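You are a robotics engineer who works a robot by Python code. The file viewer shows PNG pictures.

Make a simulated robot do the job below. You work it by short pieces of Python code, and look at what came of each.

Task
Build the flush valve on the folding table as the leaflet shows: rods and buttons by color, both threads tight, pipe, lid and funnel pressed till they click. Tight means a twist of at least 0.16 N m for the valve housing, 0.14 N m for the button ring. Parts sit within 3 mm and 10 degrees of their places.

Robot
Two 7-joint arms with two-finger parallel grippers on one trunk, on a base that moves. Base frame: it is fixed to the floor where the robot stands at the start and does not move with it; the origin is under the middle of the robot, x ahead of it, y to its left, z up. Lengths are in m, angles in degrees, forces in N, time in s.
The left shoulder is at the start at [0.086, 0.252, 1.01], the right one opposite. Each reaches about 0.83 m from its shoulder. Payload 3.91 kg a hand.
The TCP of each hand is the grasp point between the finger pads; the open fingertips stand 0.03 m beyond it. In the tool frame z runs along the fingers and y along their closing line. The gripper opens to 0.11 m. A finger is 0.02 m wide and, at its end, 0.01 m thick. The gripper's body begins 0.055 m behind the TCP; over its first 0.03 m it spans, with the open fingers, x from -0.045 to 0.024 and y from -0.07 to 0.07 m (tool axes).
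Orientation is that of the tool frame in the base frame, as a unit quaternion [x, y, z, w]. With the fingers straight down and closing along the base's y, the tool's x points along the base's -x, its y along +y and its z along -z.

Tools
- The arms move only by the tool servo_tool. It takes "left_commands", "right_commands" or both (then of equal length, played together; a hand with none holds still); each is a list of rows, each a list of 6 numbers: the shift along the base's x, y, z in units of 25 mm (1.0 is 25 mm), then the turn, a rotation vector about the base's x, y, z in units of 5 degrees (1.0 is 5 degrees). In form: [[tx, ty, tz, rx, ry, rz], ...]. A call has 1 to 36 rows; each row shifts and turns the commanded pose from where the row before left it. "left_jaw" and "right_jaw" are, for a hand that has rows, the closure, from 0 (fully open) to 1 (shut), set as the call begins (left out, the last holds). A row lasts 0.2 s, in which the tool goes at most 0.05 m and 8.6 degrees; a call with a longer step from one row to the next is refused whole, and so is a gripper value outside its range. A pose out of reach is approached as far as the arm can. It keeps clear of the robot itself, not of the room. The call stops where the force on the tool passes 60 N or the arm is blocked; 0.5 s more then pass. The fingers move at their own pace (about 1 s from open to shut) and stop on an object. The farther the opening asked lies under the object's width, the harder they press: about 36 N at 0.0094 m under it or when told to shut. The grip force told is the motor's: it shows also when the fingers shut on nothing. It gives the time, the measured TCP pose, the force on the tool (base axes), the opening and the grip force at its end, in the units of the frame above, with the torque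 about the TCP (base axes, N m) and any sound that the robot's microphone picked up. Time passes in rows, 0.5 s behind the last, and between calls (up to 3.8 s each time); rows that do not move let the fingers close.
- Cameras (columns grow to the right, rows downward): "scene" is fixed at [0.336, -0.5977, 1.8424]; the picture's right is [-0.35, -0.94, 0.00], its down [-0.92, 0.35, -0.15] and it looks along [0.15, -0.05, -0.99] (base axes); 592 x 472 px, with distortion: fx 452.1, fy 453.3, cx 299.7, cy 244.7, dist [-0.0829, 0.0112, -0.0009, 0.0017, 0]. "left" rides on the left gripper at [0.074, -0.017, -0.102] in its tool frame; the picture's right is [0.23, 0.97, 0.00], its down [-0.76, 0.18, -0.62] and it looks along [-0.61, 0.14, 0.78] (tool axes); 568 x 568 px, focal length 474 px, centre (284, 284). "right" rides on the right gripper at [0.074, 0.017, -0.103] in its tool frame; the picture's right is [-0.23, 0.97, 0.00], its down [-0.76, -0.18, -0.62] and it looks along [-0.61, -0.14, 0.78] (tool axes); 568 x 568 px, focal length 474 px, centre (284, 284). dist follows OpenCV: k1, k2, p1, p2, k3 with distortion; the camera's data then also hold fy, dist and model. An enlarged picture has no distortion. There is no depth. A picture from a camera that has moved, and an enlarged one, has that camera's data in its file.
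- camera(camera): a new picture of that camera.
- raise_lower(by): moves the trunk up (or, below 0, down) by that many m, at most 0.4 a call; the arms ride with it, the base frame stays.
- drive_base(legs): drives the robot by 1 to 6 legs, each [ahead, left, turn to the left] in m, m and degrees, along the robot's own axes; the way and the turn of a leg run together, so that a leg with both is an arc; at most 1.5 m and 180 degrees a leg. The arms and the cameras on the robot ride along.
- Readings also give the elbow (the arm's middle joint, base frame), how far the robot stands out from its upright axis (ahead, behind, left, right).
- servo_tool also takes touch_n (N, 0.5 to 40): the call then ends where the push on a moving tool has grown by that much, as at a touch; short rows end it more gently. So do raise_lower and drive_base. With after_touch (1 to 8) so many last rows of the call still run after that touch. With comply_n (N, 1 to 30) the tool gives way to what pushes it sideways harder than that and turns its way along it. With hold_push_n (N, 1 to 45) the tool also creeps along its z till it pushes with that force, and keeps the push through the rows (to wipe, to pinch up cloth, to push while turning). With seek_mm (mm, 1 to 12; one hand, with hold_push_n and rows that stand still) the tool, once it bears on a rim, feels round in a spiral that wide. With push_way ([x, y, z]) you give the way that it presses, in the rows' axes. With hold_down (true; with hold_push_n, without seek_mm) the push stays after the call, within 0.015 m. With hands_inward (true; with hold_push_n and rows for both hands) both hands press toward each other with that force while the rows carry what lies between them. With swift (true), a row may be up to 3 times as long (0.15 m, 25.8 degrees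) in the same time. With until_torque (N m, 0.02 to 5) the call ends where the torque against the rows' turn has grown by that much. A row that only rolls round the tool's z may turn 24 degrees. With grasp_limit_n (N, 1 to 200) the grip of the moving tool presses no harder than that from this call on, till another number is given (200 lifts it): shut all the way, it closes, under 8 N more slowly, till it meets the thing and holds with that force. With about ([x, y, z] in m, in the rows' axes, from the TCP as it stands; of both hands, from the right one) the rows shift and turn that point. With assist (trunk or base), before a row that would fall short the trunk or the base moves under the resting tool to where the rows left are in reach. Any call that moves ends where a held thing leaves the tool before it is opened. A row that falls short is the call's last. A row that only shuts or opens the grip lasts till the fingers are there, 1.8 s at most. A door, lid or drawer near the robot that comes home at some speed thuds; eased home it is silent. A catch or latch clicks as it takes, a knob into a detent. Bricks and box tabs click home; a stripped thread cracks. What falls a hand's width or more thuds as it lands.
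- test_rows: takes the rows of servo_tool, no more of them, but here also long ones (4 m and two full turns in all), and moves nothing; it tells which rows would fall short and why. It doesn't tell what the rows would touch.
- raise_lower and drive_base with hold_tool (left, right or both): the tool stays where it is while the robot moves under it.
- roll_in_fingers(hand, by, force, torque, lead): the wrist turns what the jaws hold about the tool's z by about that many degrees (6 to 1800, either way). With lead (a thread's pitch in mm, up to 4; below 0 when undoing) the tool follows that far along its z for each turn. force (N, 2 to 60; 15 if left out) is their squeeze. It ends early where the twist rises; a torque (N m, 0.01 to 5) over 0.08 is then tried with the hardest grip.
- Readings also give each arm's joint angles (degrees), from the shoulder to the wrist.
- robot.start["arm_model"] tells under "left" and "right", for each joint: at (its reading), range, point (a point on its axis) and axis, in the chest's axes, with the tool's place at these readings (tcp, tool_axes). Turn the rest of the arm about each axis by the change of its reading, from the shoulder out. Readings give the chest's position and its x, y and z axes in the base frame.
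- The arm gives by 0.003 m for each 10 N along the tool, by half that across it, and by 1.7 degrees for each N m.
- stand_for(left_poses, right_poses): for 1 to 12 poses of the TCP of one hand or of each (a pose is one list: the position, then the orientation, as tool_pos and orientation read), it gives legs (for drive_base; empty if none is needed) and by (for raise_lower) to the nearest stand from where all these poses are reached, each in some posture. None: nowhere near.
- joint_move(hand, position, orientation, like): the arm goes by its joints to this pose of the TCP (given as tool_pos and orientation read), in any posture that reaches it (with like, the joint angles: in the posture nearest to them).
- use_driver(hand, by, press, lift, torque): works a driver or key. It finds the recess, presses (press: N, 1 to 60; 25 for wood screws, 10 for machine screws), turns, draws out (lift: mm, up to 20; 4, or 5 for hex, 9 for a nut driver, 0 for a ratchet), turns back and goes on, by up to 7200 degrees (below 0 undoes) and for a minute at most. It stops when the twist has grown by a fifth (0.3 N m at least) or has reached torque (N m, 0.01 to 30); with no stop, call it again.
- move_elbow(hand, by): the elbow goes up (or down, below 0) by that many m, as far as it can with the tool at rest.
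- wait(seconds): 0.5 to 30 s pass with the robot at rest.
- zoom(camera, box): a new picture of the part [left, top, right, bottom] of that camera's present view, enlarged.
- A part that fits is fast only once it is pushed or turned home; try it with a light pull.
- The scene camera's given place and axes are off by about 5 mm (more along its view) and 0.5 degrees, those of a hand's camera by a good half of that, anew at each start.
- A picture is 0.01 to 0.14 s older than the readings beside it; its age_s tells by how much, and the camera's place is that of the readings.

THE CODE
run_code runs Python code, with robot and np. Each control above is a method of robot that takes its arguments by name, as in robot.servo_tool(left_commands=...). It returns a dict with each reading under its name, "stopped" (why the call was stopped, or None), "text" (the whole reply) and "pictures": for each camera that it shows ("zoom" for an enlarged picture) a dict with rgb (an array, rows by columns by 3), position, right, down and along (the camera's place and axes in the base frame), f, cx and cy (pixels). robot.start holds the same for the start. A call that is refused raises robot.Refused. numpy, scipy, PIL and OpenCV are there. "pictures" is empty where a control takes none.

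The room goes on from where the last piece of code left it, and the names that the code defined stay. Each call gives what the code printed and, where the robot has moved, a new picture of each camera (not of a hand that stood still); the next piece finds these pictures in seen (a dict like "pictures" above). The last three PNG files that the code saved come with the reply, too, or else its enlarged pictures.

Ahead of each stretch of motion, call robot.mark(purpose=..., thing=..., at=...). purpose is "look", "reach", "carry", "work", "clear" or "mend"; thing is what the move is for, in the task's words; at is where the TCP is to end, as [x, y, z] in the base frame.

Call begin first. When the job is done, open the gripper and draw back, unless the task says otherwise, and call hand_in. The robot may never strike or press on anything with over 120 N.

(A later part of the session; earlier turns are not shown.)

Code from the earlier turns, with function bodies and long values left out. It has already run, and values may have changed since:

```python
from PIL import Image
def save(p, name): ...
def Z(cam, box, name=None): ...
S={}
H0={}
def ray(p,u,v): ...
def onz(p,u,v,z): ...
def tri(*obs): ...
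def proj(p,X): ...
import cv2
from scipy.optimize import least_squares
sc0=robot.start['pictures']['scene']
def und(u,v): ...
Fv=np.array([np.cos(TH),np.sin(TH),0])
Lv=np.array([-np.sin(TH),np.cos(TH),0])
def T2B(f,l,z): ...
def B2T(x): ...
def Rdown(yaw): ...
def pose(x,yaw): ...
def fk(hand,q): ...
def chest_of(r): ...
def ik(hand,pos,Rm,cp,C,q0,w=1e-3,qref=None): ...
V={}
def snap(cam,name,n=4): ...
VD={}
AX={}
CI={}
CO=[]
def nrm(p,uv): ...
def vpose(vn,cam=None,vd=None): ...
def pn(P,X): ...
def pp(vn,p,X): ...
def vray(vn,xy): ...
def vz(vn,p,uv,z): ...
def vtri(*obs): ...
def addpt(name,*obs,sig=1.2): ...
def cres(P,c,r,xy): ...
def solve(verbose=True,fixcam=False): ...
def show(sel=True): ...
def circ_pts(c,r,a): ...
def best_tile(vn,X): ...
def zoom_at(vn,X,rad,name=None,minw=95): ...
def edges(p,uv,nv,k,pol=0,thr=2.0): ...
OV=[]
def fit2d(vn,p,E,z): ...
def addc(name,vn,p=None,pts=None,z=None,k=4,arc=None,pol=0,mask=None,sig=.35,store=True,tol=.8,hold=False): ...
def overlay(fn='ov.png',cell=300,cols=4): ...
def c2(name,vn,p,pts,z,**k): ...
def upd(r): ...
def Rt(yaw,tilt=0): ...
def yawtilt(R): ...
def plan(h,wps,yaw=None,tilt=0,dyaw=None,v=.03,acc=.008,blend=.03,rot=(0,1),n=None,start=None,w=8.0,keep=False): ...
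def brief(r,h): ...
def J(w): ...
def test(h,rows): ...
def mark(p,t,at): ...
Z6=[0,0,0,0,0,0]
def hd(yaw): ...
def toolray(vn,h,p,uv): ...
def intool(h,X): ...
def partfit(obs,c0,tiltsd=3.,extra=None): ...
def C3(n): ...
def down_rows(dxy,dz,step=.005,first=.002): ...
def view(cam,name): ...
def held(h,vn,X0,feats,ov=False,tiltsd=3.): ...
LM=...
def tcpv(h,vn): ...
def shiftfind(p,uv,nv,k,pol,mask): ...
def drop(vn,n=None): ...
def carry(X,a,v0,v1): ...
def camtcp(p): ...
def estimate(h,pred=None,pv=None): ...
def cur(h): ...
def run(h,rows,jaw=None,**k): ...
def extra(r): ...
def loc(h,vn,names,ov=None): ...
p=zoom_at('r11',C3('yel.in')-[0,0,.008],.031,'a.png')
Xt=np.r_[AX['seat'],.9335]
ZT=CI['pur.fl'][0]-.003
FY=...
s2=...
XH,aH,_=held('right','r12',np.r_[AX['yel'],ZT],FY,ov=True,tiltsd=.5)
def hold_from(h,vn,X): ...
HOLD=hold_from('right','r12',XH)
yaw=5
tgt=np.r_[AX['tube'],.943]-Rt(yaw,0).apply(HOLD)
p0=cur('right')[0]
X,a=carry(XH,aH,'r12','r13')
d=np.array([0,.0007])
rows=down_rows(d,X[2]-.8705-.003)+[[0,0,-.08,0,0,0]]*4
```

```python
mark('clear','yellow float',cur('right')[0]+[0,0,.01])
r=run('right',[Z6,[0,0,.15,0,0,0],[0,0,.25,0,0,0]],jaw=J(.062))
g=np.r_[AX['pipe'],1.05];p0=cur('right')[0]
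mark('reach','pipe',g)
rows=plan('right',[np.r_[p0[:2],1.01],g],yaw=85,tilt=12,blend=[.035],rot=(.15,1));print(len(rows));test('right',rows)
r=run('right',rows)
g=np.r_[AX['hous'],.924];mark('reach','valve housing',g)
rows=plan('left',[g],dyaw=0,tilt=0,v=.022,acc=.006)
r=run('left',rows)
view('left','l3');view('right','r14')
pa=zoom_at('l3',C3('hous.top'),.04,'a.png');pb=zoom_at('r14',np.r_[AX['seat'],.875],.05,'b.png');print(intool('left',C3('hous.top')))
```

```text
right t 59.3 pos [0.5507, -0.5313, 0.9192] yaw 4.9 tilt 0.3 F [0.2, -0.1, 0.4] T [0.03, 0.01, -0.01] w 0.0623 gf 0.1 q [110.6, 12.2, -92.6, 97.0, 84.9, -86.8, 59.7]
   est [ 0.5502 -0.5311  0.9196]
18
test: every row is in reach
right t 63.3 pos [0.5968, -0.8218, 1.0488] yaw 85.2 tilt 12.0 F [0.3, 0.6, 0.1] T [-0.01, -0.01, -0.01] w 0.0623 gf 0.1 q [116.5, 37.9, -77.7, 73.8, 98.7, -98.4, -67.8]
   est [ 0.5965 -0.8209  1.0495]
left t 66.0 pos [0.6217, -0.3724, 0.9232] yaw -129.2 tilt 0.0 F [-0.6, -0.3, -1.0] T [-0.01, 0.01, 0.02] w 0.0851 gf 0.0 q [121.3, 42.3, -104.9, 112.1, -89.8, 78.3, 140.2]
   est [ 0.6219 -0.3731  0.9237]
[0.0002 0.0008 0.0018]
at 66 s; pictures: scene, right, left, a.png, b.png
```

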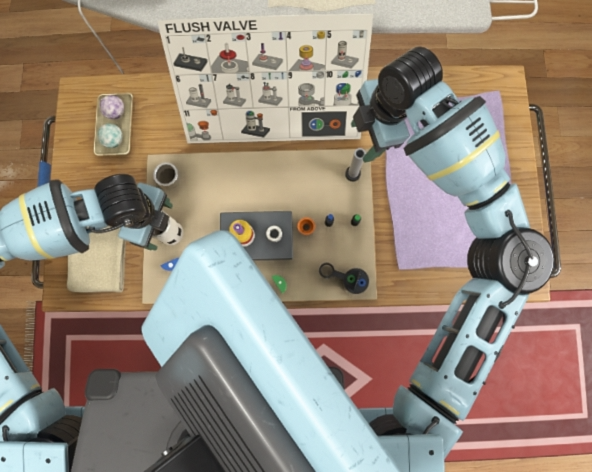

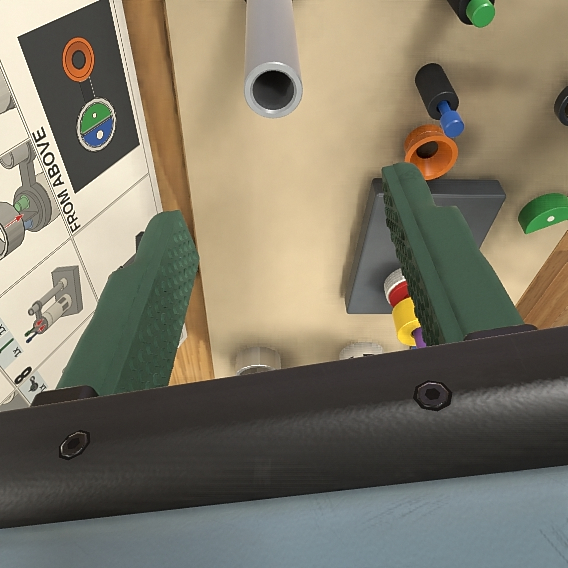

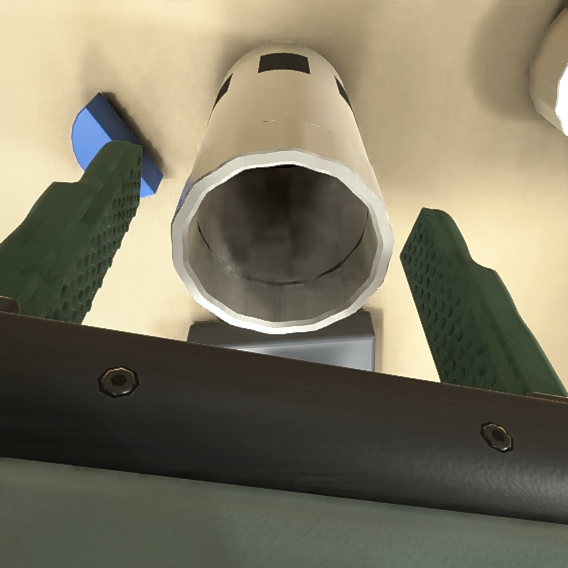

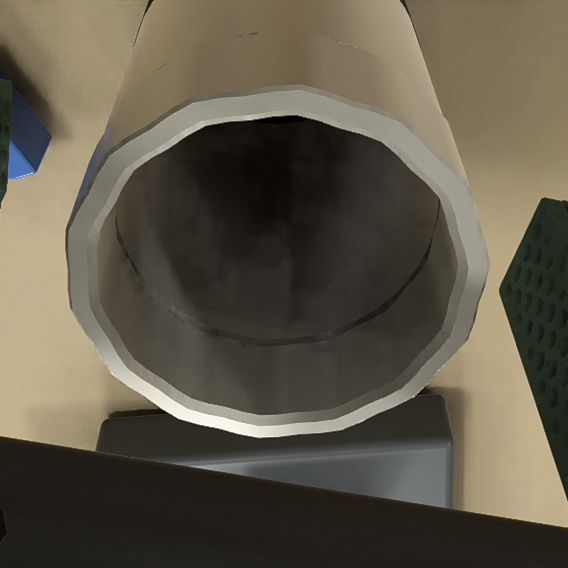

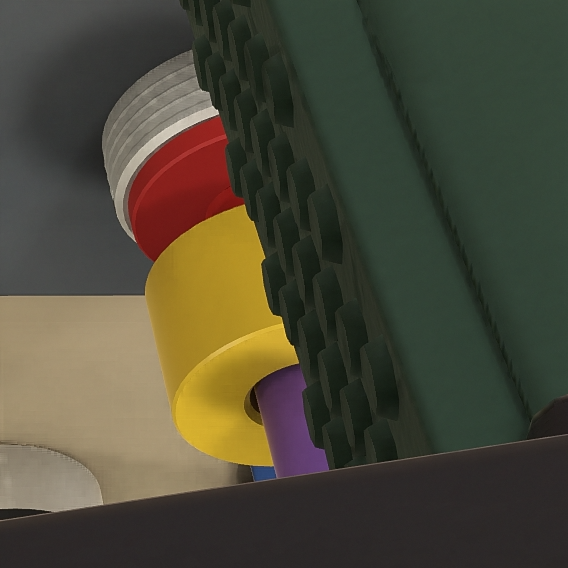

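```python
LM['pipe.top']=(.02,dict(arc=[(85,275)]));LM['rb.top']=(.012,dict(pol=(1,1,-1),arc=[(95,265)],sig=.6));LM['rg.top']=(.012,dict(pol=(1,-.3,1),arc=[(95,265)],sig=.6))
for n in('pipe.top','rb.top','rg.top','gd.dot'):
    rad,kw=LM[n];addc(n,'r14',zoom_at('r14',C3(n),rad),**kw)
overlay('b.png');solve(['pipe','rb','rg','gd','seat','hous'])
def rectify(vn,p,c,half,px=8,R=None):
    """top view of the plane through c; picture right = -L, up = +F"""
    n=int(2*half*1e3*px);g=(np.arange(n)+.5-n/2)/px*1e-3;A,B=np.meshgrid(g,g);X=np.asarray(c)+A[...,None]*(-Lv)+B[...,None]*(-Fv)
    uv=pp(vn,p,X).astype(np.float32)-.5;im=cv2.remap(np.ascontiguousarray(p['rgb']).astype(np.uint8),uv[...,0],uv[...,1],cv2.INTER_CUBIC);return im
def rings(im,rs,px=8,col=(0,255,255)):
    n=im.shape[0];im=im.copy()
    for r in rs:
        for a in np.radians(np.arange(0,360,4)): cv2.circle(im,(int((n/2-.5+r*1e3*px*np.cos(a))*8),int((n/2-.5+r*1e3*px*np.sin(a))*8)),5,col,-1,cv2.LINE_AA,3)
    return im
ims=[rings(rectify(v,p,C3('hous.top'),.034,6),[.0293,.025],6) for v,p in(('l3',pa),('l2',best_tile('l2',circ_pts(C3('hous.top'),.03,np.arange(6.3)))),('s0',S['L2']))]
Image.fromarray(np.hstack(ims)).save('a.png')
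```

```text
rms 0.28 n 1941 it 2
scene [-4.83  4.86  1.91] [ 0.012 -0.339  0.937] +- [1.18 1.21 1.73] [0.068 0.063 0.074]
left [0.28 2.18 1.74] [ 0.065  0.113 -0.074] +- [0.59 0.96 1.17] [0.064 0.066 0.073]
right [ 0.1  -0.39 -2.13] [ 0.204 -0.125 -0.239] +- [0.38 0.98 1.  ] [0.044 0.056 0.063]
  high yel.out l1 0.8
  high sock.out l2d 0.7
  A seat [ 0.5491 -0.5312] [0.35 0.35] {'in': (0.8528, 37.73)}
  A rb [ 0.5097 -0.7244] [0.35 0.35] {'top': (0.8788, 12.03)}
  A rg [ 0.4889 -0.7805] [0.39 0.39] {'top': (0.8658, 11.98)}
  A gd [ 0.4207 -0.5702] [0.4 0.4] {'dot': (0.833, 5.74)}
  A hous [ 0.6226 -0.3733] [0.48 0.46] {'top': (0.9222, 58.47)}
  A pipe [ 0.5966 -0.8204] [0.4 0.4] {'top': (0.9519, 24.0)}
at 66 s; pictures: b.png, a.png
```

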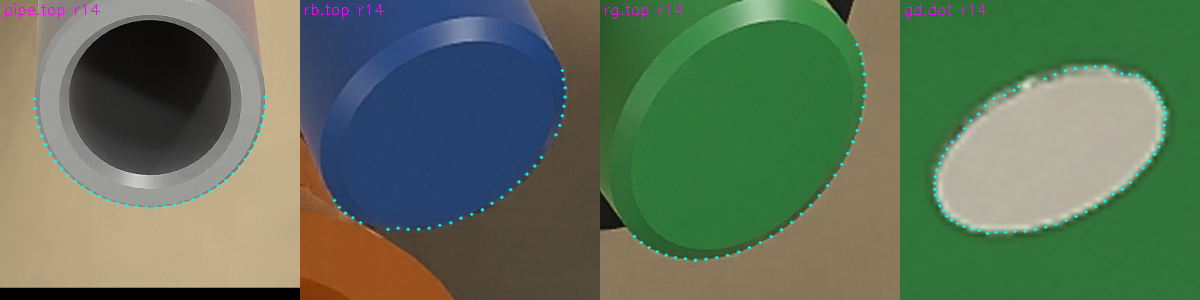

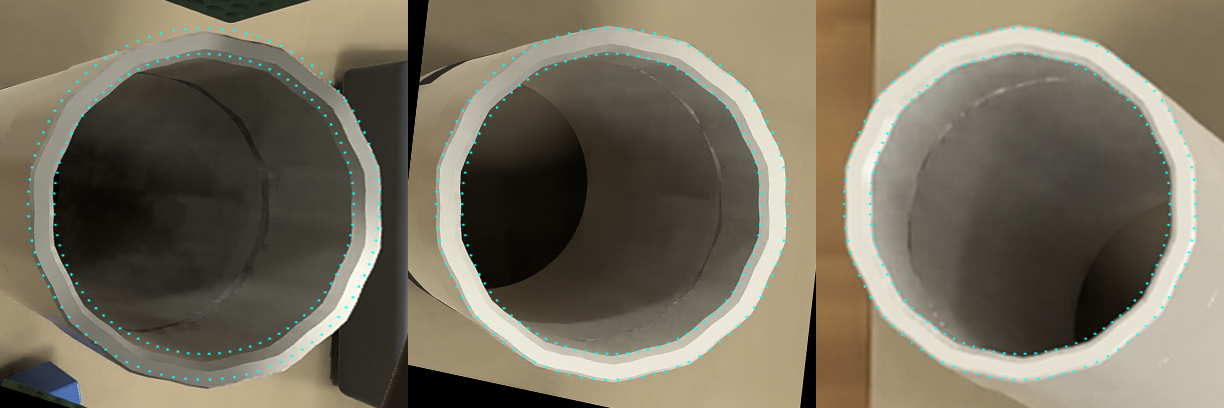

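```python
def polyedge(vn,p,c,r,arc,pol,N=None,kmm=1.6,name='poly'):
    """edge points of a many-sided rim, with the facets taken out"""
    P=vpose(vn);c=np.array(c,float);a0=np.arctan2(P[0][1]-c[1],P[0][0]-c[0]);a=a0+np.radians(np.concatenate([np.arange(x,y,1.5) for x,y in arc]))
    uv=pp(vn,p,circ_pts(c,r,a));T=pp(vn,p,circ_pts(c,r,a+1e-3))-uv;nv=np.c_[T[:,1],-T[:,0]];nv/=np.linalg.norm(nv,axis=1)[:,None];nv*=np.sign(((uv-pp(vn,p,c))*nv).sum(1))[:,None]
    E,ok=edges(p,uv,nv,int(kmm*1e-3*p['f']/((c-P[0])@P[1][:,2])),pol,1.0);E=E[ok];Q=np.array([vz(vn,p,e,c[2])[:2] for e in E]);best=None
    for n in ([N] if N else (12,14,16,18,20)):
        def f(x):
            D=Q-x[:2];t=np.arctan2(D[:,1],D[:,0]);return (np.linalg.norm(D,axis=1)-x[2]-x[3]*np.cos(n*t)-x[4]*np.sin(n*t))*1e3
        s=least_squares(f,[c[0],c[1],r,0,0],x_scale=1e-3,loss='soft_l1',f_scale=.1);s=least_squares(f,s.x,x_scale=1e-3,loss='cauchy',f_scale=.1)
        if best is None or s.cost<best[0].cost: best=(s,n)
    s,n=best;x=s.x;inl=np.abs(s.fun)<.25;D=Q-x[:2];t=np.arctan2(D[:,1],D[:,0]);X=np.c_[x[:2]+(x[2]+s.fun*1e-3)[:,None]*np.c_[np.cos(t),np.sin(t)],np.full(len(t),c[2])]
    print(name,vn,'N',n,'c',x[:2],'D %.2f amp %.2f vertex at %.1f'%(x[2]*2e3,np.hypot(x[3],x[4])*1e3,np.degrees(np.arctan2(x[4],x[3]))/n),inl.sum(),len(a))
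    OV.append((name+' '+vn,p,E[inl]));return np.r_[x[:2],c[2]],x[2],pn(P,X[inl])
def store(name,vn,xy,sig):
    drop(vn,name);sub=xy[np.linspace(0,len(xy)-1,min(len(xy),24)).astype(int)];CO.append((name,vn,sub,sig*np.sqrt(len(sub)/2)))
for v,p,pol in(('l3',pa,0),('l2',best_tile('l2',circ_pts(C3('hous.top'),.03,np.arange(6.3))),-1),('s0',S['L2'],-1)):
    o=polyedge(v,p,C3('hous.top'),.0293,[(75,285)],pol if pol else (1,0,-1.5),kmm=2);store('hous.top',v,o[2],.5/p['f'])
pbm=zoom_at('l3',np.r_[AX['hous'],.815],.036,'a.png')
addc('hous.bot','s0',S['L2'],[(319,180),(240,265),(298,238)],z=.814,arc=[(-70,70)])
overlay('b.png');solve(['hous']);print(VD['l3'],hold_from('left','l3',C3('hous.top')))
r=run('left',[Z6],jaw=1)
```

```text
poly l3 N 14 c [ 0.6214 -0.3736] D 58.29 amp 0.29 vertex at 6.7 128 140
poly l2 N 14 c [ 0.6227 -0.3732] D 58.67 amp 0.29 vertex at 6.9 137 140
poly s0 N 14 c [ 0.6226 -0.3734] D 58.63 amp 0.27 vertex at 6.9 140 140
rms 0.28 n 1996 it 2
scene [-4.89  4.98  1.91] [ 0.014 -0.335  0.925] +- [1.15 1.13 1.72] [0.062 0.062 0.074]
left [0.41 1.98 1.66] [ 0.056  0.111 -0.086] +- [0.56 0.95 1.16] [0.062 0.064 0.072]
right [ 0.09 -0.47 -2.18] [ 0.201 -0.118 -0.248] +- [0.37 0.98 1.  ] [0.044 0.056 0.063]
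  high yel.out l1 0.8
  high sock.out l2d 0.71
  A hous [ 0.6225 -0.3733] [0.46 0.45] {'top': (0.9219, 58.67), 'bot': (0.8133, 57.67)}
[ 0.0009  0.0003  0.      0.     -0.0002  0.0001] [0.0001 0.0001 0.0022]
left t 67.1 pos [0.6229, -0.3745, 0.9234] yaw -129.2 tilt 0.0 F [0.2, 0.1, -0.1] T [-0.01, 0.01, 0.03] w 0.0586 gf 35.3 q [121.2, 42.2, -104.9, 112.1, -89.9, 78.3, 140.3]
   >> left_mean force: [-0.33, -0.11, 0.21]
   >> right_mean force: [0.28, 0.06, 0.02]
   est [ 0.622  -0.3738  0.9236]
at 67 s; pictures: scene, left, a.png, b.png
```

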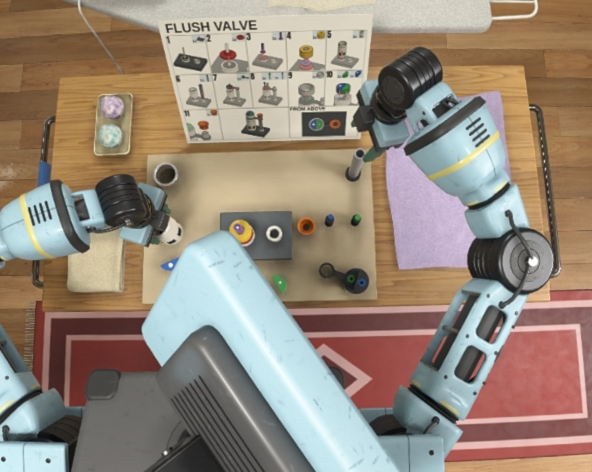

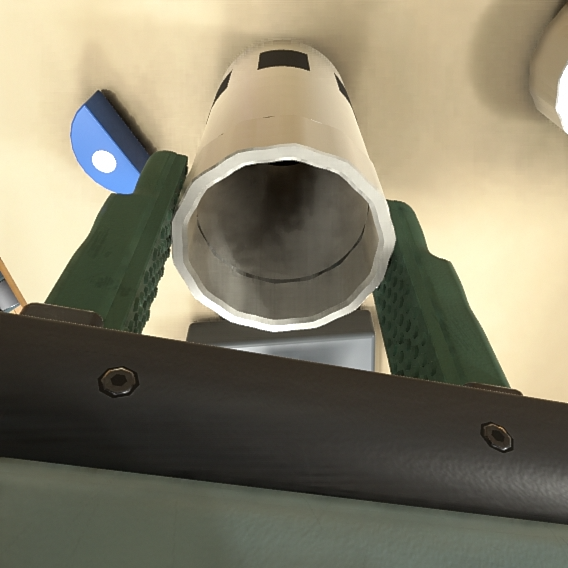

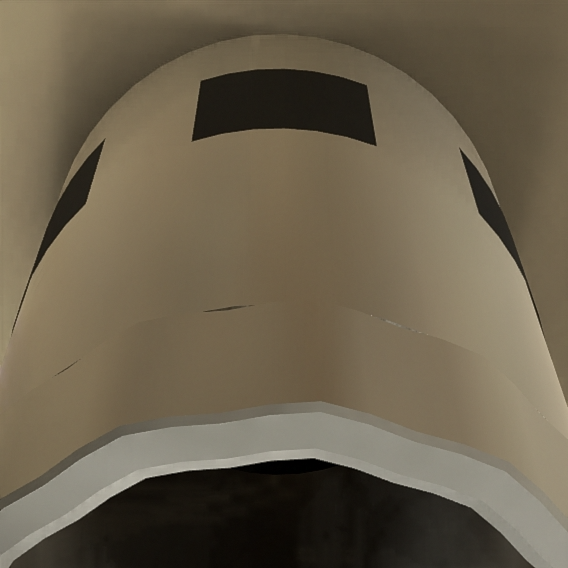

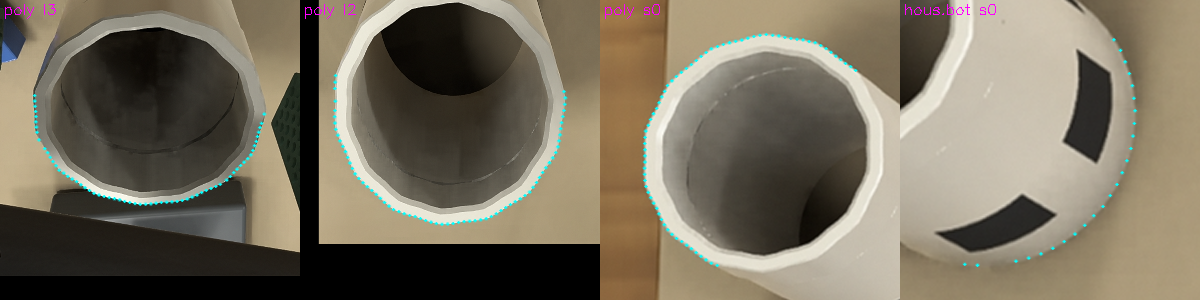

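```python
addc('hous.bot','l3',pbm,[(280,34),(105,140),(470,150)],arc=[(-70,70)],k=4,thr=.6);solve(['hous'])
view('left','l4');p1=zoom_at('l4',C3('hous.top'),.04,'a.png');p2=zoom_at('l4',np.r_[AX['hous'],.815],.036)
addc('bd.dot','l4',zoom_at('l4',C3('bd.dot'),.012),pol=-1);solve(False)
o1=polyedge('l4',p1,C3('hous.top')-hd(-129)*.001,.0293,[(110,250)],(1,0,-1.5),N=14,kmm=2)
o2=addc('h.bot','l4',p2,cr=(C3('hous.bot'),CI['hous.bot'][1]),arc=[(-70,70)],store=False,thr=.6)
ZT=.8128;HH=CI['hous.top'][0]-ZT
XH,aH=partfit([('l4',o1[2],HH,CI['hous.top'][1]),('l4',o2[2],CI['hous.bot'][0]-ZT,CI['hous.bot'][1])],np.r_[AX['hous'],ZT],extra=lambda x,a:np.array([(x[2]-ZT)/.0003]))
print(hold_from('left','l4',XH),hold_from('left','l4',XH+aH*HH),VD['l4']);overlay('b.png')
# seat geometry
for vn in('r5','r6'):
    p=V[vn]['tiles'][0];print(vn,p['f'])
save(V['r6']['tiles'][0],'c.png');p=V['r6']['tiles'][0];o=vpose('r6')[0];e=o[:2]-AX['seat'];e/=np.linalg.norm(e)
for rr in(.025,.0255): print(rr,[(z,pp('r6',p,np.r_[AX['seat']+e*rr,z]).round(0)) for z in(.833,.837,.841,.845,.851)])
```

```text
rms 0.281 n 2020 it 2
scene [-5.21  4.88  1.79] [ 0.01  -0.318  0.926] +- [1.13 1.11 1.72] [0.061 0.061 0.074]
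left [0.45 1.97 1.73] [ 0.042  0.106 -0.086] +- [0.55 0.95 1.16] [0.062 0.06  0.069]
right [ 0.11 -0.45 -2.21] [ 0.198 -0.121 -0.248] +- [0.37 0.98 1.  ] [0.044 0.056 0.063]
  high yel.out l1 0.8
  high sock.out l2d 0.7
  A hous [ 0.6225 -0.3732] [0.46 0.44] {'top': (0.9224, 58.48), 'bot': (0.8135, 57.97)}
rms 0.281 n 2050 it 1
scene [-5.21  4.89  1.74] [ 0.009 -0.317  0.925] +- [1.13 1.11 1.71] [0.061 0.061 0.074]
left [0.46 1.98 1.69] [ 0.042  0.106 -0.087] +- [0.55 0.94 1.16] [0.061 0.06  0.069]
right [ 0.11 -0.45 -2.21] [ 0.198 -0.121 -0.248] +- [0.37 0.98 1.  ] [0.043 0.056 0.063]
  high yel.out l1 0.8
  high sock.out l2d 0.7
poly l4 N 14 c [ 0.6225 -0.3731] D 58.29 amp 0.30 vertex at 7.0 92 94
part [ 0.6224 -0.3732  0.8125] lean deg [ 0.01 -0.1 ] rms 0.3 sd [0.04 0.04 0.23] [0.13 0.07]
[ 0.0018 -0.0005  0.1112] [ 0.0015 -0.0001  0.0016] [ 0.0001  0.      0.0001 -0.      0.      0.    ]
r5 1346.6
r6 1923.7
0.025 [(0.833, array([273., -75.])), (0.837, array([274., -56.])), (0.841, array([275., -36.])), (0.845, array([276., -16.])), (0.851, array([278.,  16.]))]
0.0255 [(0.833, array([272., -80.])), (0.837, array([274., -61.])), (0.841, array([275., -42.])), (0.845, array([276., -22.])), (0.851, array([278.,  10.]))]
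at 67 s; pictures: a.png, b.png, c.png
```

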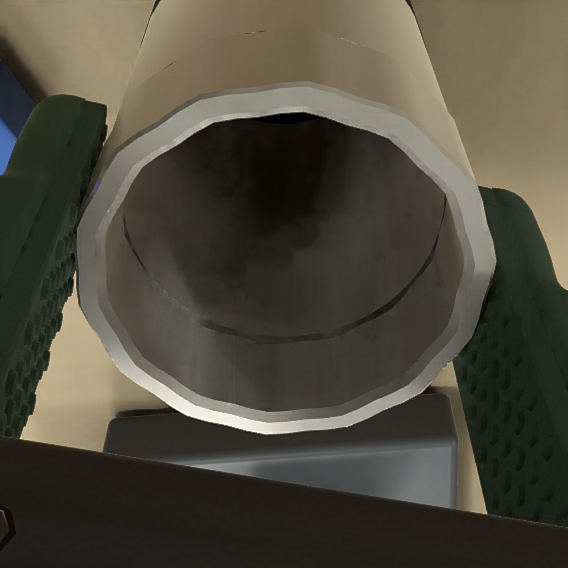

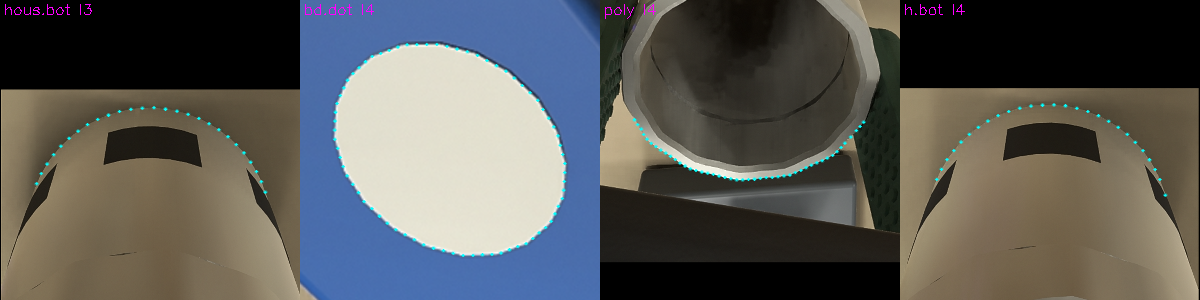

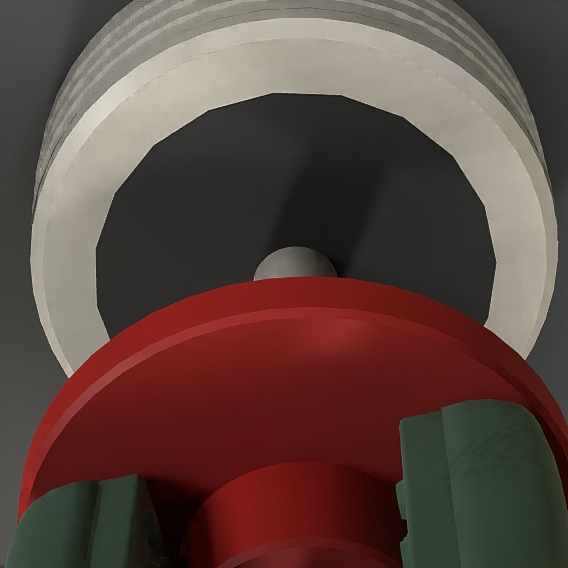

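```python
def zon(vn,p,uv,ax,rr):
    o,d=vray(vn,nrm(p,uv));A=d[:2]@d[:2];B=2*d[:2]@(o[:2]-ax);Cc=(o[:2]-ax)@(o[:2]-ax)-rr*rr;t=(-B-np.sqrt(B*B-4*A*Cc))/(2*A);return (o+t*d)[2]
p=V['l2']['tiles'][12];print('plate top, threads',[round(zon('l2',p,(260,v),AX['seat'],.025),4) for v in(15,23,32,41,52)])
HOLD=hold_from('left','l4',XH);estimate('left',camtcp(V['l4']['full'])+VD['l4'][:3],.1)
yaw=-121;tgt=np.r_[AX['seat'],.903]-Rt(yaw,0).apply(HOLD);p0=cur('left')[0]
mark('carry','valve housing onto the seat',tgt-[0,0,.055])
rows=plan('left',[p0+[0,0,.152],np.r_[tgt[:2],p0[2]+.152],tgt],yaw=yaw,tilt=0,blend=[.06,.022],rot=(.2,.8));print(len(rows));test('left',rows)
r=run('left',rows)
view('left','l5');view('right','r15');X,a=carry(XH,aH,'l4','l5');print(X,np.degrees(a[:2]))
pa=zoom_at('l5',np.r_[AX['seat'],.86],.035,'a.png');pb=zoom_at('r15',np.r_[AX['seat'],.875],.05,'b.png')
```

```text
plate top, threads [np.float64(0.8382), np.float64(0.8412), np.float64(0.8446), np.float64(0.8479), np.float64(0.8519)]
17
test: every row is in reach
left t 71.0 pos [0.5495, -0.5324, 1.0129] yaw -121.1 tilt 0.4 F [-0.7, 0.4, -1.6] T [0.02, 0.0, -0.02] w 0.0586 gf 35.5 q [129.9, 15.2, -98.9, 99.8, -76.4, 82.7, 161.8]
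   est [ 0.5489 -0.5321  1.0137]
[ 0.5486 -0.5293  0.9028] [ 0.4993 -0.0009]
at 71 s; pictures: scene, left, a.png, b.png
```

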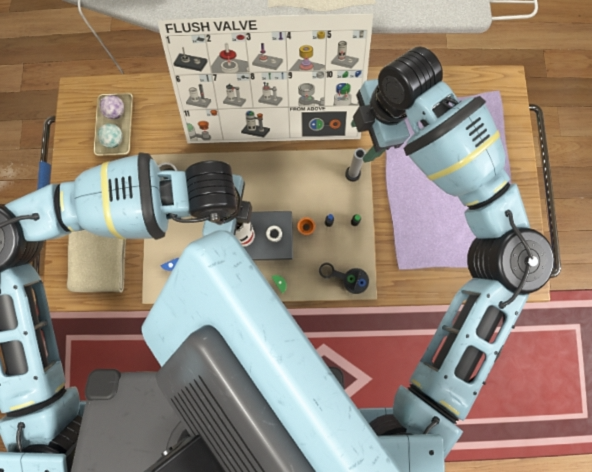

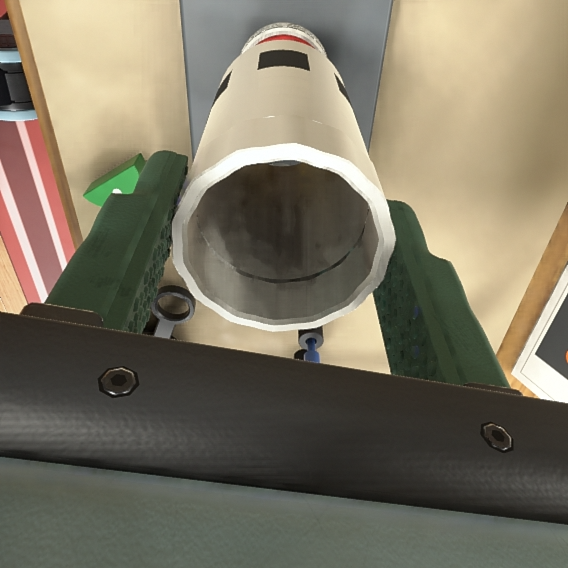

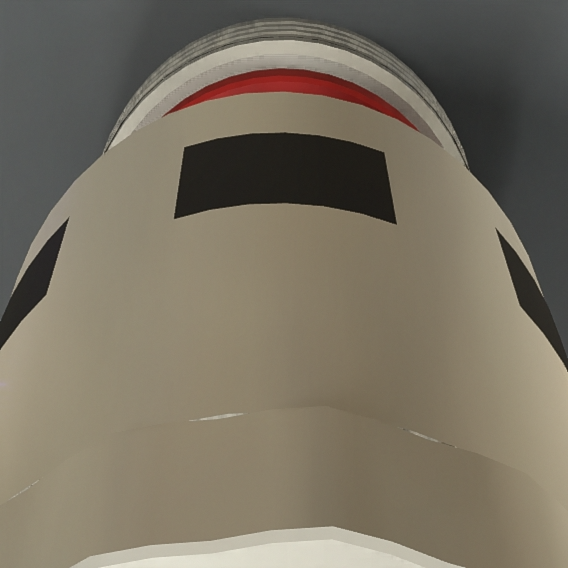

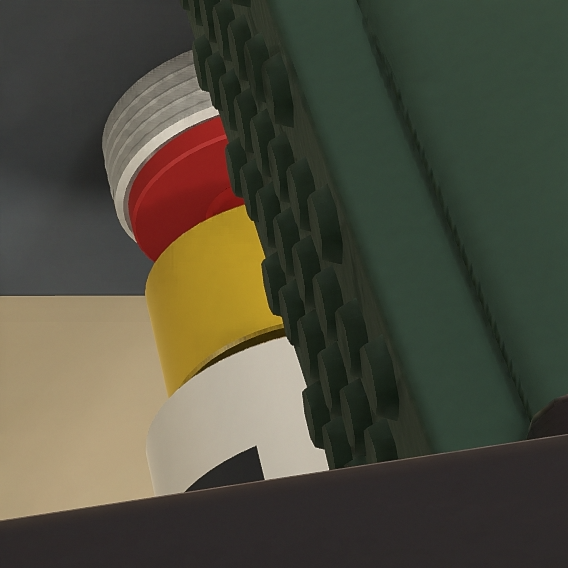

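```python
addc('seat.out','r6',V['r6']['tiles'][0],[(31,250),(556,240),(290,18)],z=.8513,pol=-1,arc=[(-90,90)],k=3)
addc('seat.out','l2',V['l2']['tiles'][12],[(144,145),(376,145),(260,52)],z=.8513,pol=-1,arc=[(-110,110)],k=2)
addc('seat.out','r0',H0['B'],[(274,250),(424,258),(350,198)],z=.8513,pol=-1,arc=[(-110,110)],k=2)
solve(False)
addc('seat.out','l5',pa,[(285,40),(130,120),(450,137)],pol=-1,arc=[(-62,62)],k=3)
solve(['seat']);print(VD['l5'])
X,a=carry(XH,aH,'l4','l5')
o2=addc('h.bot','l5',pa,cr=(X+a*.0007,CI['hous.bot'][1]),arc=[(-70,70)],store=False,mm=1);print(o2[:2])
o3=addc('h.bot','r15',pb,cr=(X+a*.0007,CI['hous.bot'][1]),arc=[(5,85)],store=False,mm=1.5);print(cres(vpose('r15'),X+a*.0007,CI['hous.bot'][1],o3[2])[::6]*450)
overlay(cols=6,cell=200);print(X,np.degrees(a[:2]),(AX['seat']-X[:2])*1e3)
```

```text
rms 0.277 n 2123 it 1
scene [-5.2   4.89  1.75] [ 0.009 -0.318  0.924] +- [1.13 1.11 1.71] [0.061 0.06  0.074]
left [0.44 1.98 1.69] [ 0.043  0.108 -0.088] +- [0.54 0.93 1.15] [0.06  0.06  0.068]
right [ 0.12 -0.46 -2.21] [ 0.199 -0.12  -0.251] +- [0.37 0.98 0.99] [0.043 0.056 0.062]
  high yel.out l1 0.8
  high sock.out l2d 0.7
rms 0.277 n 2153 it 2
scene [-5.31  4.9   1.9 ] [ 0.01  -0.316  0.938] +- [1.13 1.11 1.69] [0.061 0.06  0.072]
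left [0.6  2.08 1.75] [ 0.042  0.1   -0.075] +- [0.52 0.93 1.14] [0.06  0.059 0.067]
right [ 0.17 -0.44 -2.2 ] [ 0.197 -0.129 -0.24 ] +- [0.37 0.97 0.99] [0.043 0.055 0.061]
  high yel.out l1 0.8
  high sock.out l2d 0.7
  A seat [ 0.549  -0.5312] [0.34 0.33] {'in': (0.8529, 37.72), 'out': (0.8515, 49.97)}
[ 0.0003 -0.0006  0.     -0.0003 -0.0001  0.0001]
(array([ 0.5491, -0.53  ,  0.9036]), np.float64(0.028943097138068457))
[-0.5219 -0.6398 -0.6615 -0.6709 -0.7722 -0.7209]
[ 0.549  -0.53    0.9029] [0.4904 0.0176] [ 0.0276 -1.1134]
at 71 s; pictures: ov.png
```

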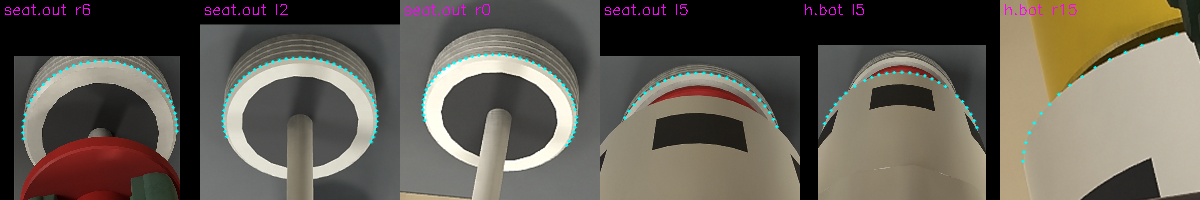

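```python
def align_rows(h,X,a,tgt_xy,dz,gain=.7,step=.005,first=.003):
    rv=np.cross(a,[0,0,1])*gain;arm=X-cur(h)[0];sh=np.cross(rv,arm);d=np.asarray(tgt_xy)-X[:2]-sh[:2]
    rows=down_rows(d,dz,step,first);rows[0]=rows[0][:3]+(np.degrees(rv)/5).tolist();return rows
estimate('left',camtcp(V['l5']['full'])+VD['l5'][:3],.1)
rows=align_rows('left',X,a,AX['seat'],X[2]-.855)+[[0,0,-.08,0,0,0]]*8
r=run('left',rows,touch_n=6)
view('left','l6');view('right','r16');X,a=carry(XH,aH,'l4','l6');print(X,np.degrees(a[:2]))
pb=zoom_at('r16',np.r_[AX['seat'],.85],.04,'b.png')
```

```text
left t 74.9 pos [0.5495, -0.5331, 0.9574] yaw -121.1 tilt -0.4 F [0.6, 0.0, 0.2] T [0.01, -0.01, -0.03] w 0.0586 gf 35.8 q [125.2, 14.2, -102.8, 100.4, -82.3, 78.6, 163.5]
   >> stopped in row 17 (left hand): the force on the tool changed by as much as was asked; the commanded pose now lies on the row's line, as far along as the tool got
   est [ 0.5488 -0.5329  0.9578]
[ 0.5494 -0.5308  0.8471] [-0.242  -0.3455]
at 75 s; pictures: scene, left, b.png
```

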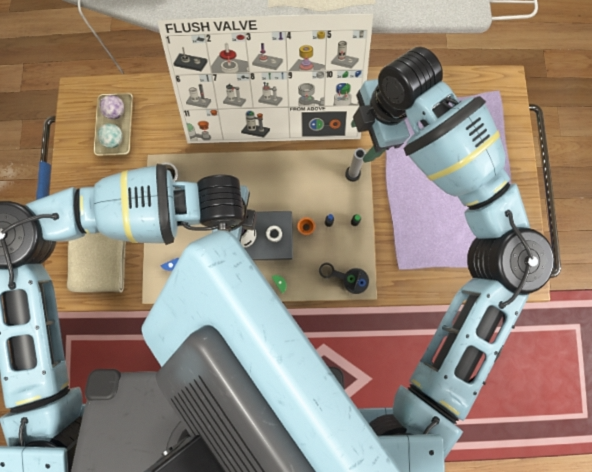

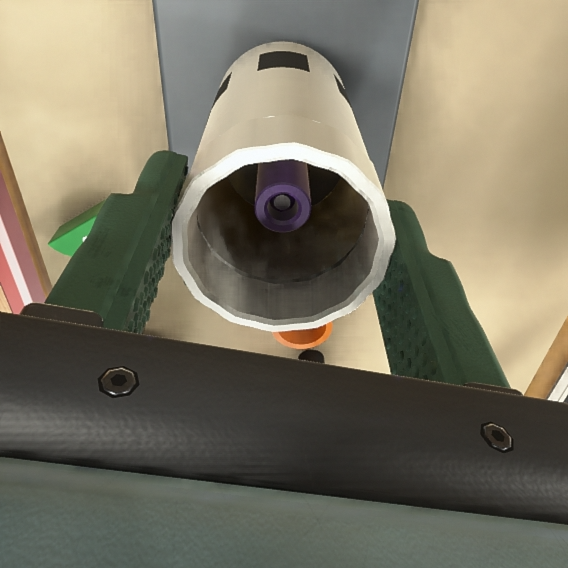

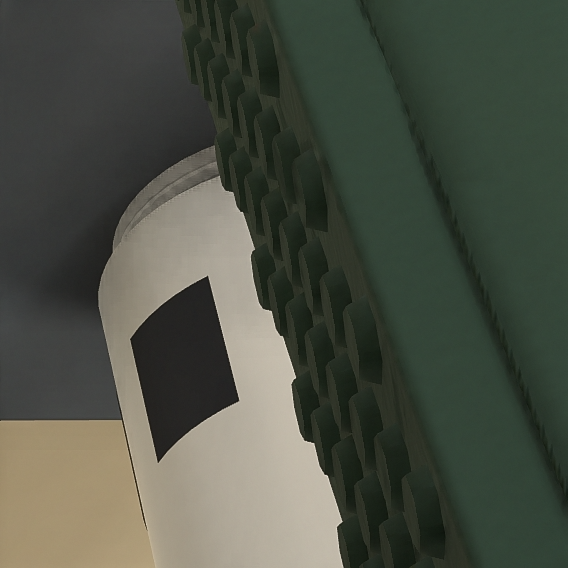

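```python
def hbot(vn='rx'):
    view('right',vn);VD[vn]=VD['r14']+np.r_[np.array(V['r14']['full']['position'])-V[vn]['full']['position'],0,0,0];p=zoom_at(vn,np.r_[AX['seat'],.85],.04,'b.png')
    o=addc('h.bot',vn,p,cr=(np.r_[AX['seat'],cur('left')[0][2]-HOLD[2]+.0007],.029),arc=[(5,85)],store=False,mm=2,pol=-1);OV.clear()
    z=least_squares(lambda z:cres(vpose(vn),np.r_[AX['seat'],z[0]],.029,o[2])*450,[.845],x_scale=1e-3).x[0];print('housing bottom',round(z-.0007,4));return z
hbot()
rows=[[0,0,0,0,0,-1.7]]*36;test('left',rows)
ab=cur('left')[1].apply([.0016,-.0002,0]);print(ab)
mark('work','screw the valve housing tight',cur('left')[0]-[0,0,.006])
r=run('left',rows,about=ab.tolist(),hold_push_n=5,until_torque=.14,grasp_limit_n=7)
hbot()
```

```text
housing bottom 0.8469
test: every row is in reach
[0.0007 0.0015 0.    ]
left t 82.5 pos [0.5507, -0.5333, 0.9551] yaw -66.9 tilt 0.1 F [0.1, 0.2, 5.0] T [0.04, -0.07, 0.03] w 0.0594 gf 8.9 q [116.2, 15.5, -93.0, 100.0, -89.5, 87.2, -142.1]
   est [ 0.5496 -0.5325  0.955 ]
housing bottom 0.8443
at 83 s; pictures: scene, left, b.png
```

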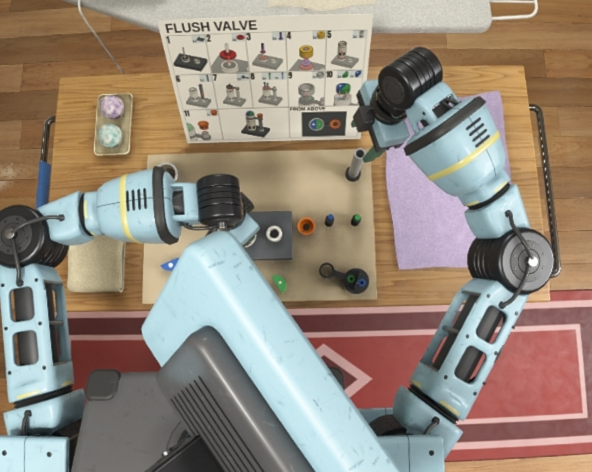

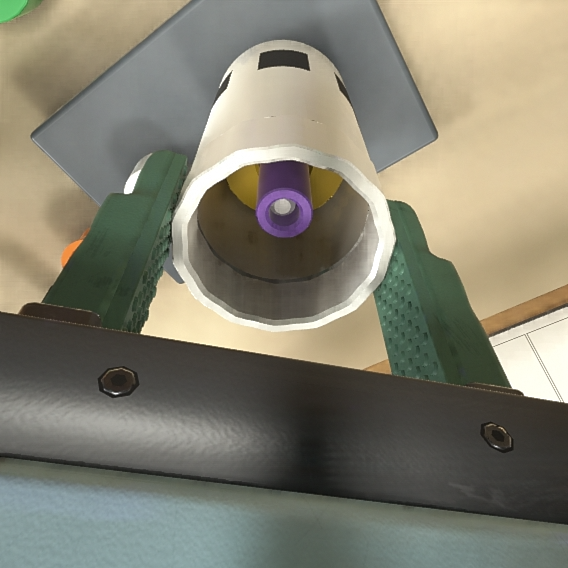

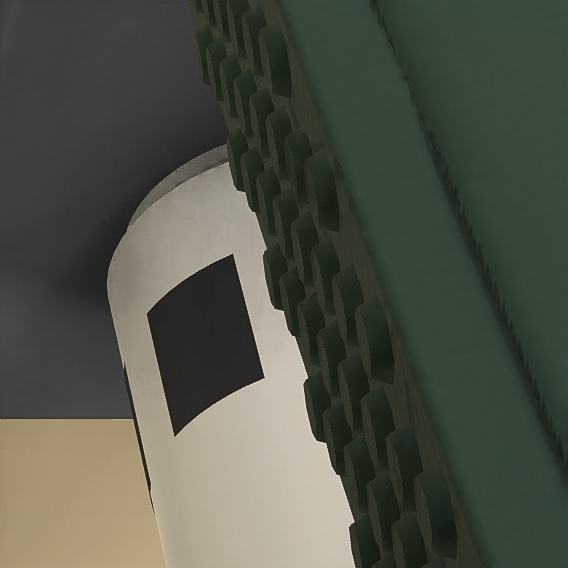

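```python
def roll(deg,w=23):
    n=int(np.ceil(abs(deg)/w))+1;s=np.ones(n);s[0]=s[-1]=.5;s=s/s.sum()*deg
    return [[0,0,0,0,0,float(x/5)] for x in s]
sh=cur('left')[1].apply([.0016,-.0002,0])
rows=[Z6,[sh[0]/.025,sh[1]/.025,0,0,0,0]]+roll(305);test('left',rows)
r=run('left',rows,jaw=J(.073))
view('left','l7');ct=np.r_[AX['seat'],.8443+HH];p1=zoom_at('l7',ct,.04,'a.png')
o1=polyedge('l7',p1,ct,.0293,[(75,150),(215,285)],0,N=14,kmm=2);print(hold_from('left','l7',o1[0]));overlay()
```

```text
test: every row is in reach
left t 87.0 pos [0.5488, -0.5313, 0.9542] yaw -121.8 tilt -0.4 F [0.0, -0.7, -0.4] T [-0.01, -0.02, 0.02] w 0.0728 gf 0.0 q [117.4, 15.6, -94.7, 100.7, -89.0, 85.8, 163.5]
   est [ 0.5488 -0.5311  0.9546]
poly l7 N 14 c [ 0.5498 -0.5284] D 58.54 amp 0.16 vertex at -9.7 44 97
[ 0.0028 -0.0004  0.0003]
at 87 s; pictures: scene, left, a.png, ov.png
```

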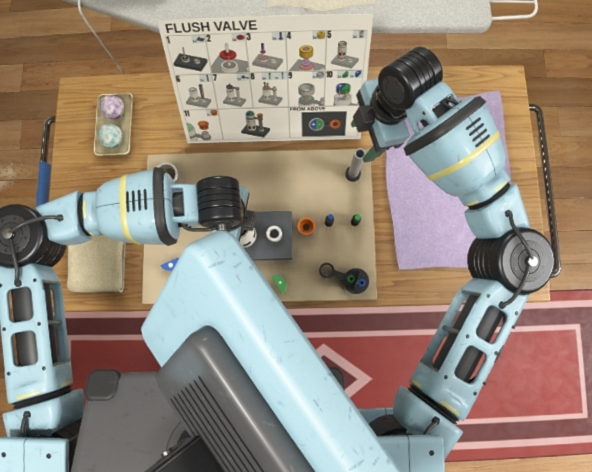

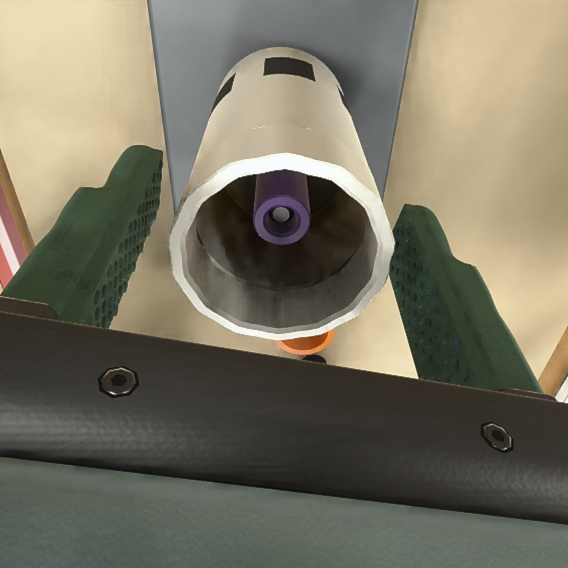

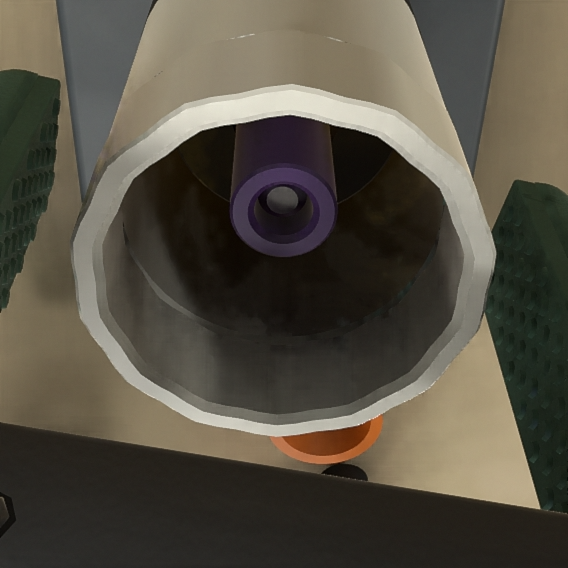

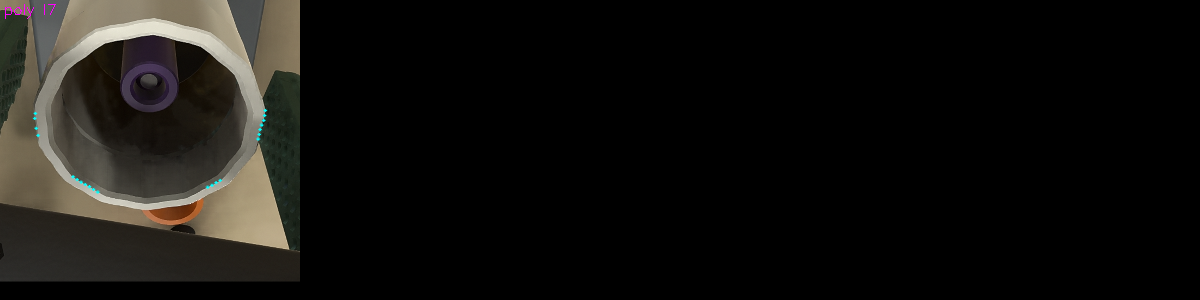

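```python
rows=[Z6]+roll(-324,14);test('left',rows)
r=run('left',rows,jaw=1,hold_push_n=4,until_torque=.14,grasp_limit_n=7)
hbot()
```

```text
test: every row is in reach
left t 94.0 pos [0.5499, -0.5309, 0.9501] yaw -86.4 tilt -0.2 F [0.7, 0.5, 2.9] T [0.04, 0.05, 0.01] w 0.0587 gf 6.7 q [114.0, 15.6, -91.3, 100.2, -91.3, 88.9, -161.3]
   est [ 0.5496 -0.5308  0.9511]
housing bottom 0.8419
at 94 s; pictures: scene, left, b.png
```

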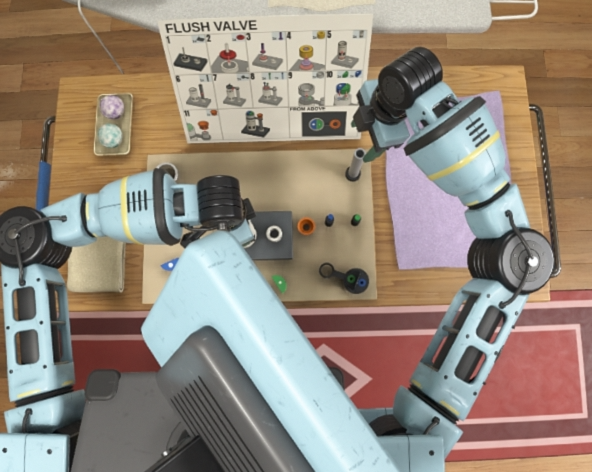

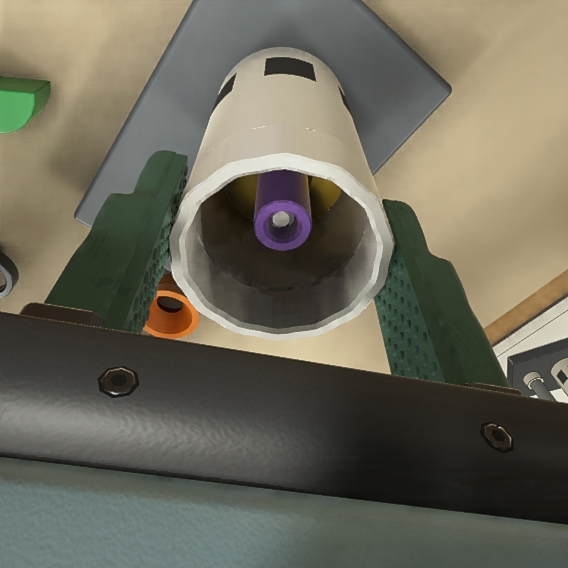

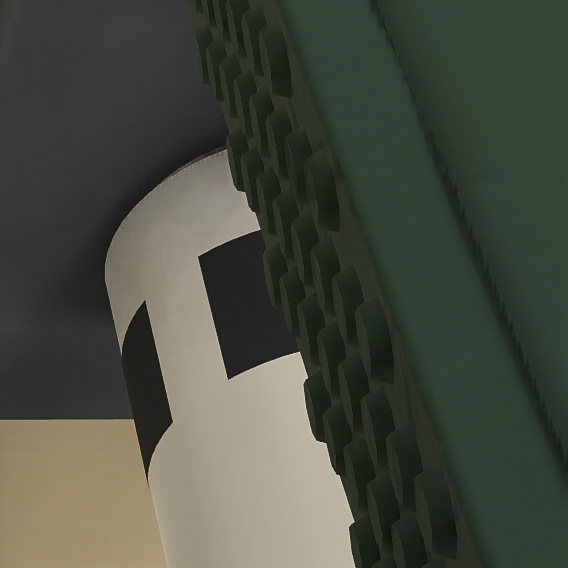

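```python
r=run('left',[Z6,[0,0,.05,0,0,0]]+roll(324),jaw=J(.073))
rows=[Z6]+roll(-324,9.6);print(len(rows))
r=run('left',rows,jaw=1,hold_push_n=4,until_torque=.14,grasp_limit_n=7)
hbot()
```

```text
left t 98.3 pos [0.5498, -0.5311, 0.9503] yaw -122.2 tilt -0.0 F [0.3, 0.1, 0.4] T [-0.02, 0.0, 0.02] w 0.0726 gf 0.2 q [109.6, 15.7, -86.5, 100.6, -95.0, 93.0, 162.8]
   est [ 0.5496 -0.5311  0.9515]
36
left t 107.3 pos [0.549, -0.5307, 0.944] yaw -86.2 tilt -0.1 F [0.8, 1.0, 4.9] T [0.0, 0.03, 0.06] w 0.0585 gf 6.8 q [112.1, 15.8, -90.4, 100.4, -93.0, 89.5, -161.2]
   est [ 0.5489 -0.5315  0.9445]
few h.bot rx
Traceback (most recent call last):
  File "code53", line 4, in <module>
    hbot()
    ~~~~^^
  File "code50", line 4, in hbot
    z=least_squares(lambda z:cres(vpose(vn),np.r_[AX['seat'],z[0]],.029,o[2])*450,[.845],x_scale=1e-3).x[0];print('housing bottom',round(z-.0007,4));return z
      ~~~~~~~~~~~~~^^^^^^^^^^^^^^^^^^^^^^^^^^^^^^^^^^^^^^^^^^^^^^^^^^^^^^^^^^^^^^^^^^^^^^^^^^^^^^^^^^^
  File "code50", line 4, in <lambda>
    z=least_squares(lambda z:cres(vpose(vn),np.r_[AX['seat'],z[0]],.029,o[2])*450,[.845],x_scale=1e-3).x[0];print('housing bottom',round(z-.0007,4));return z
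                                                                        ~^^^
TypeError: 'NoneType' object is not subscriptable
at 107 s; pictures: scene, left, b.png
```

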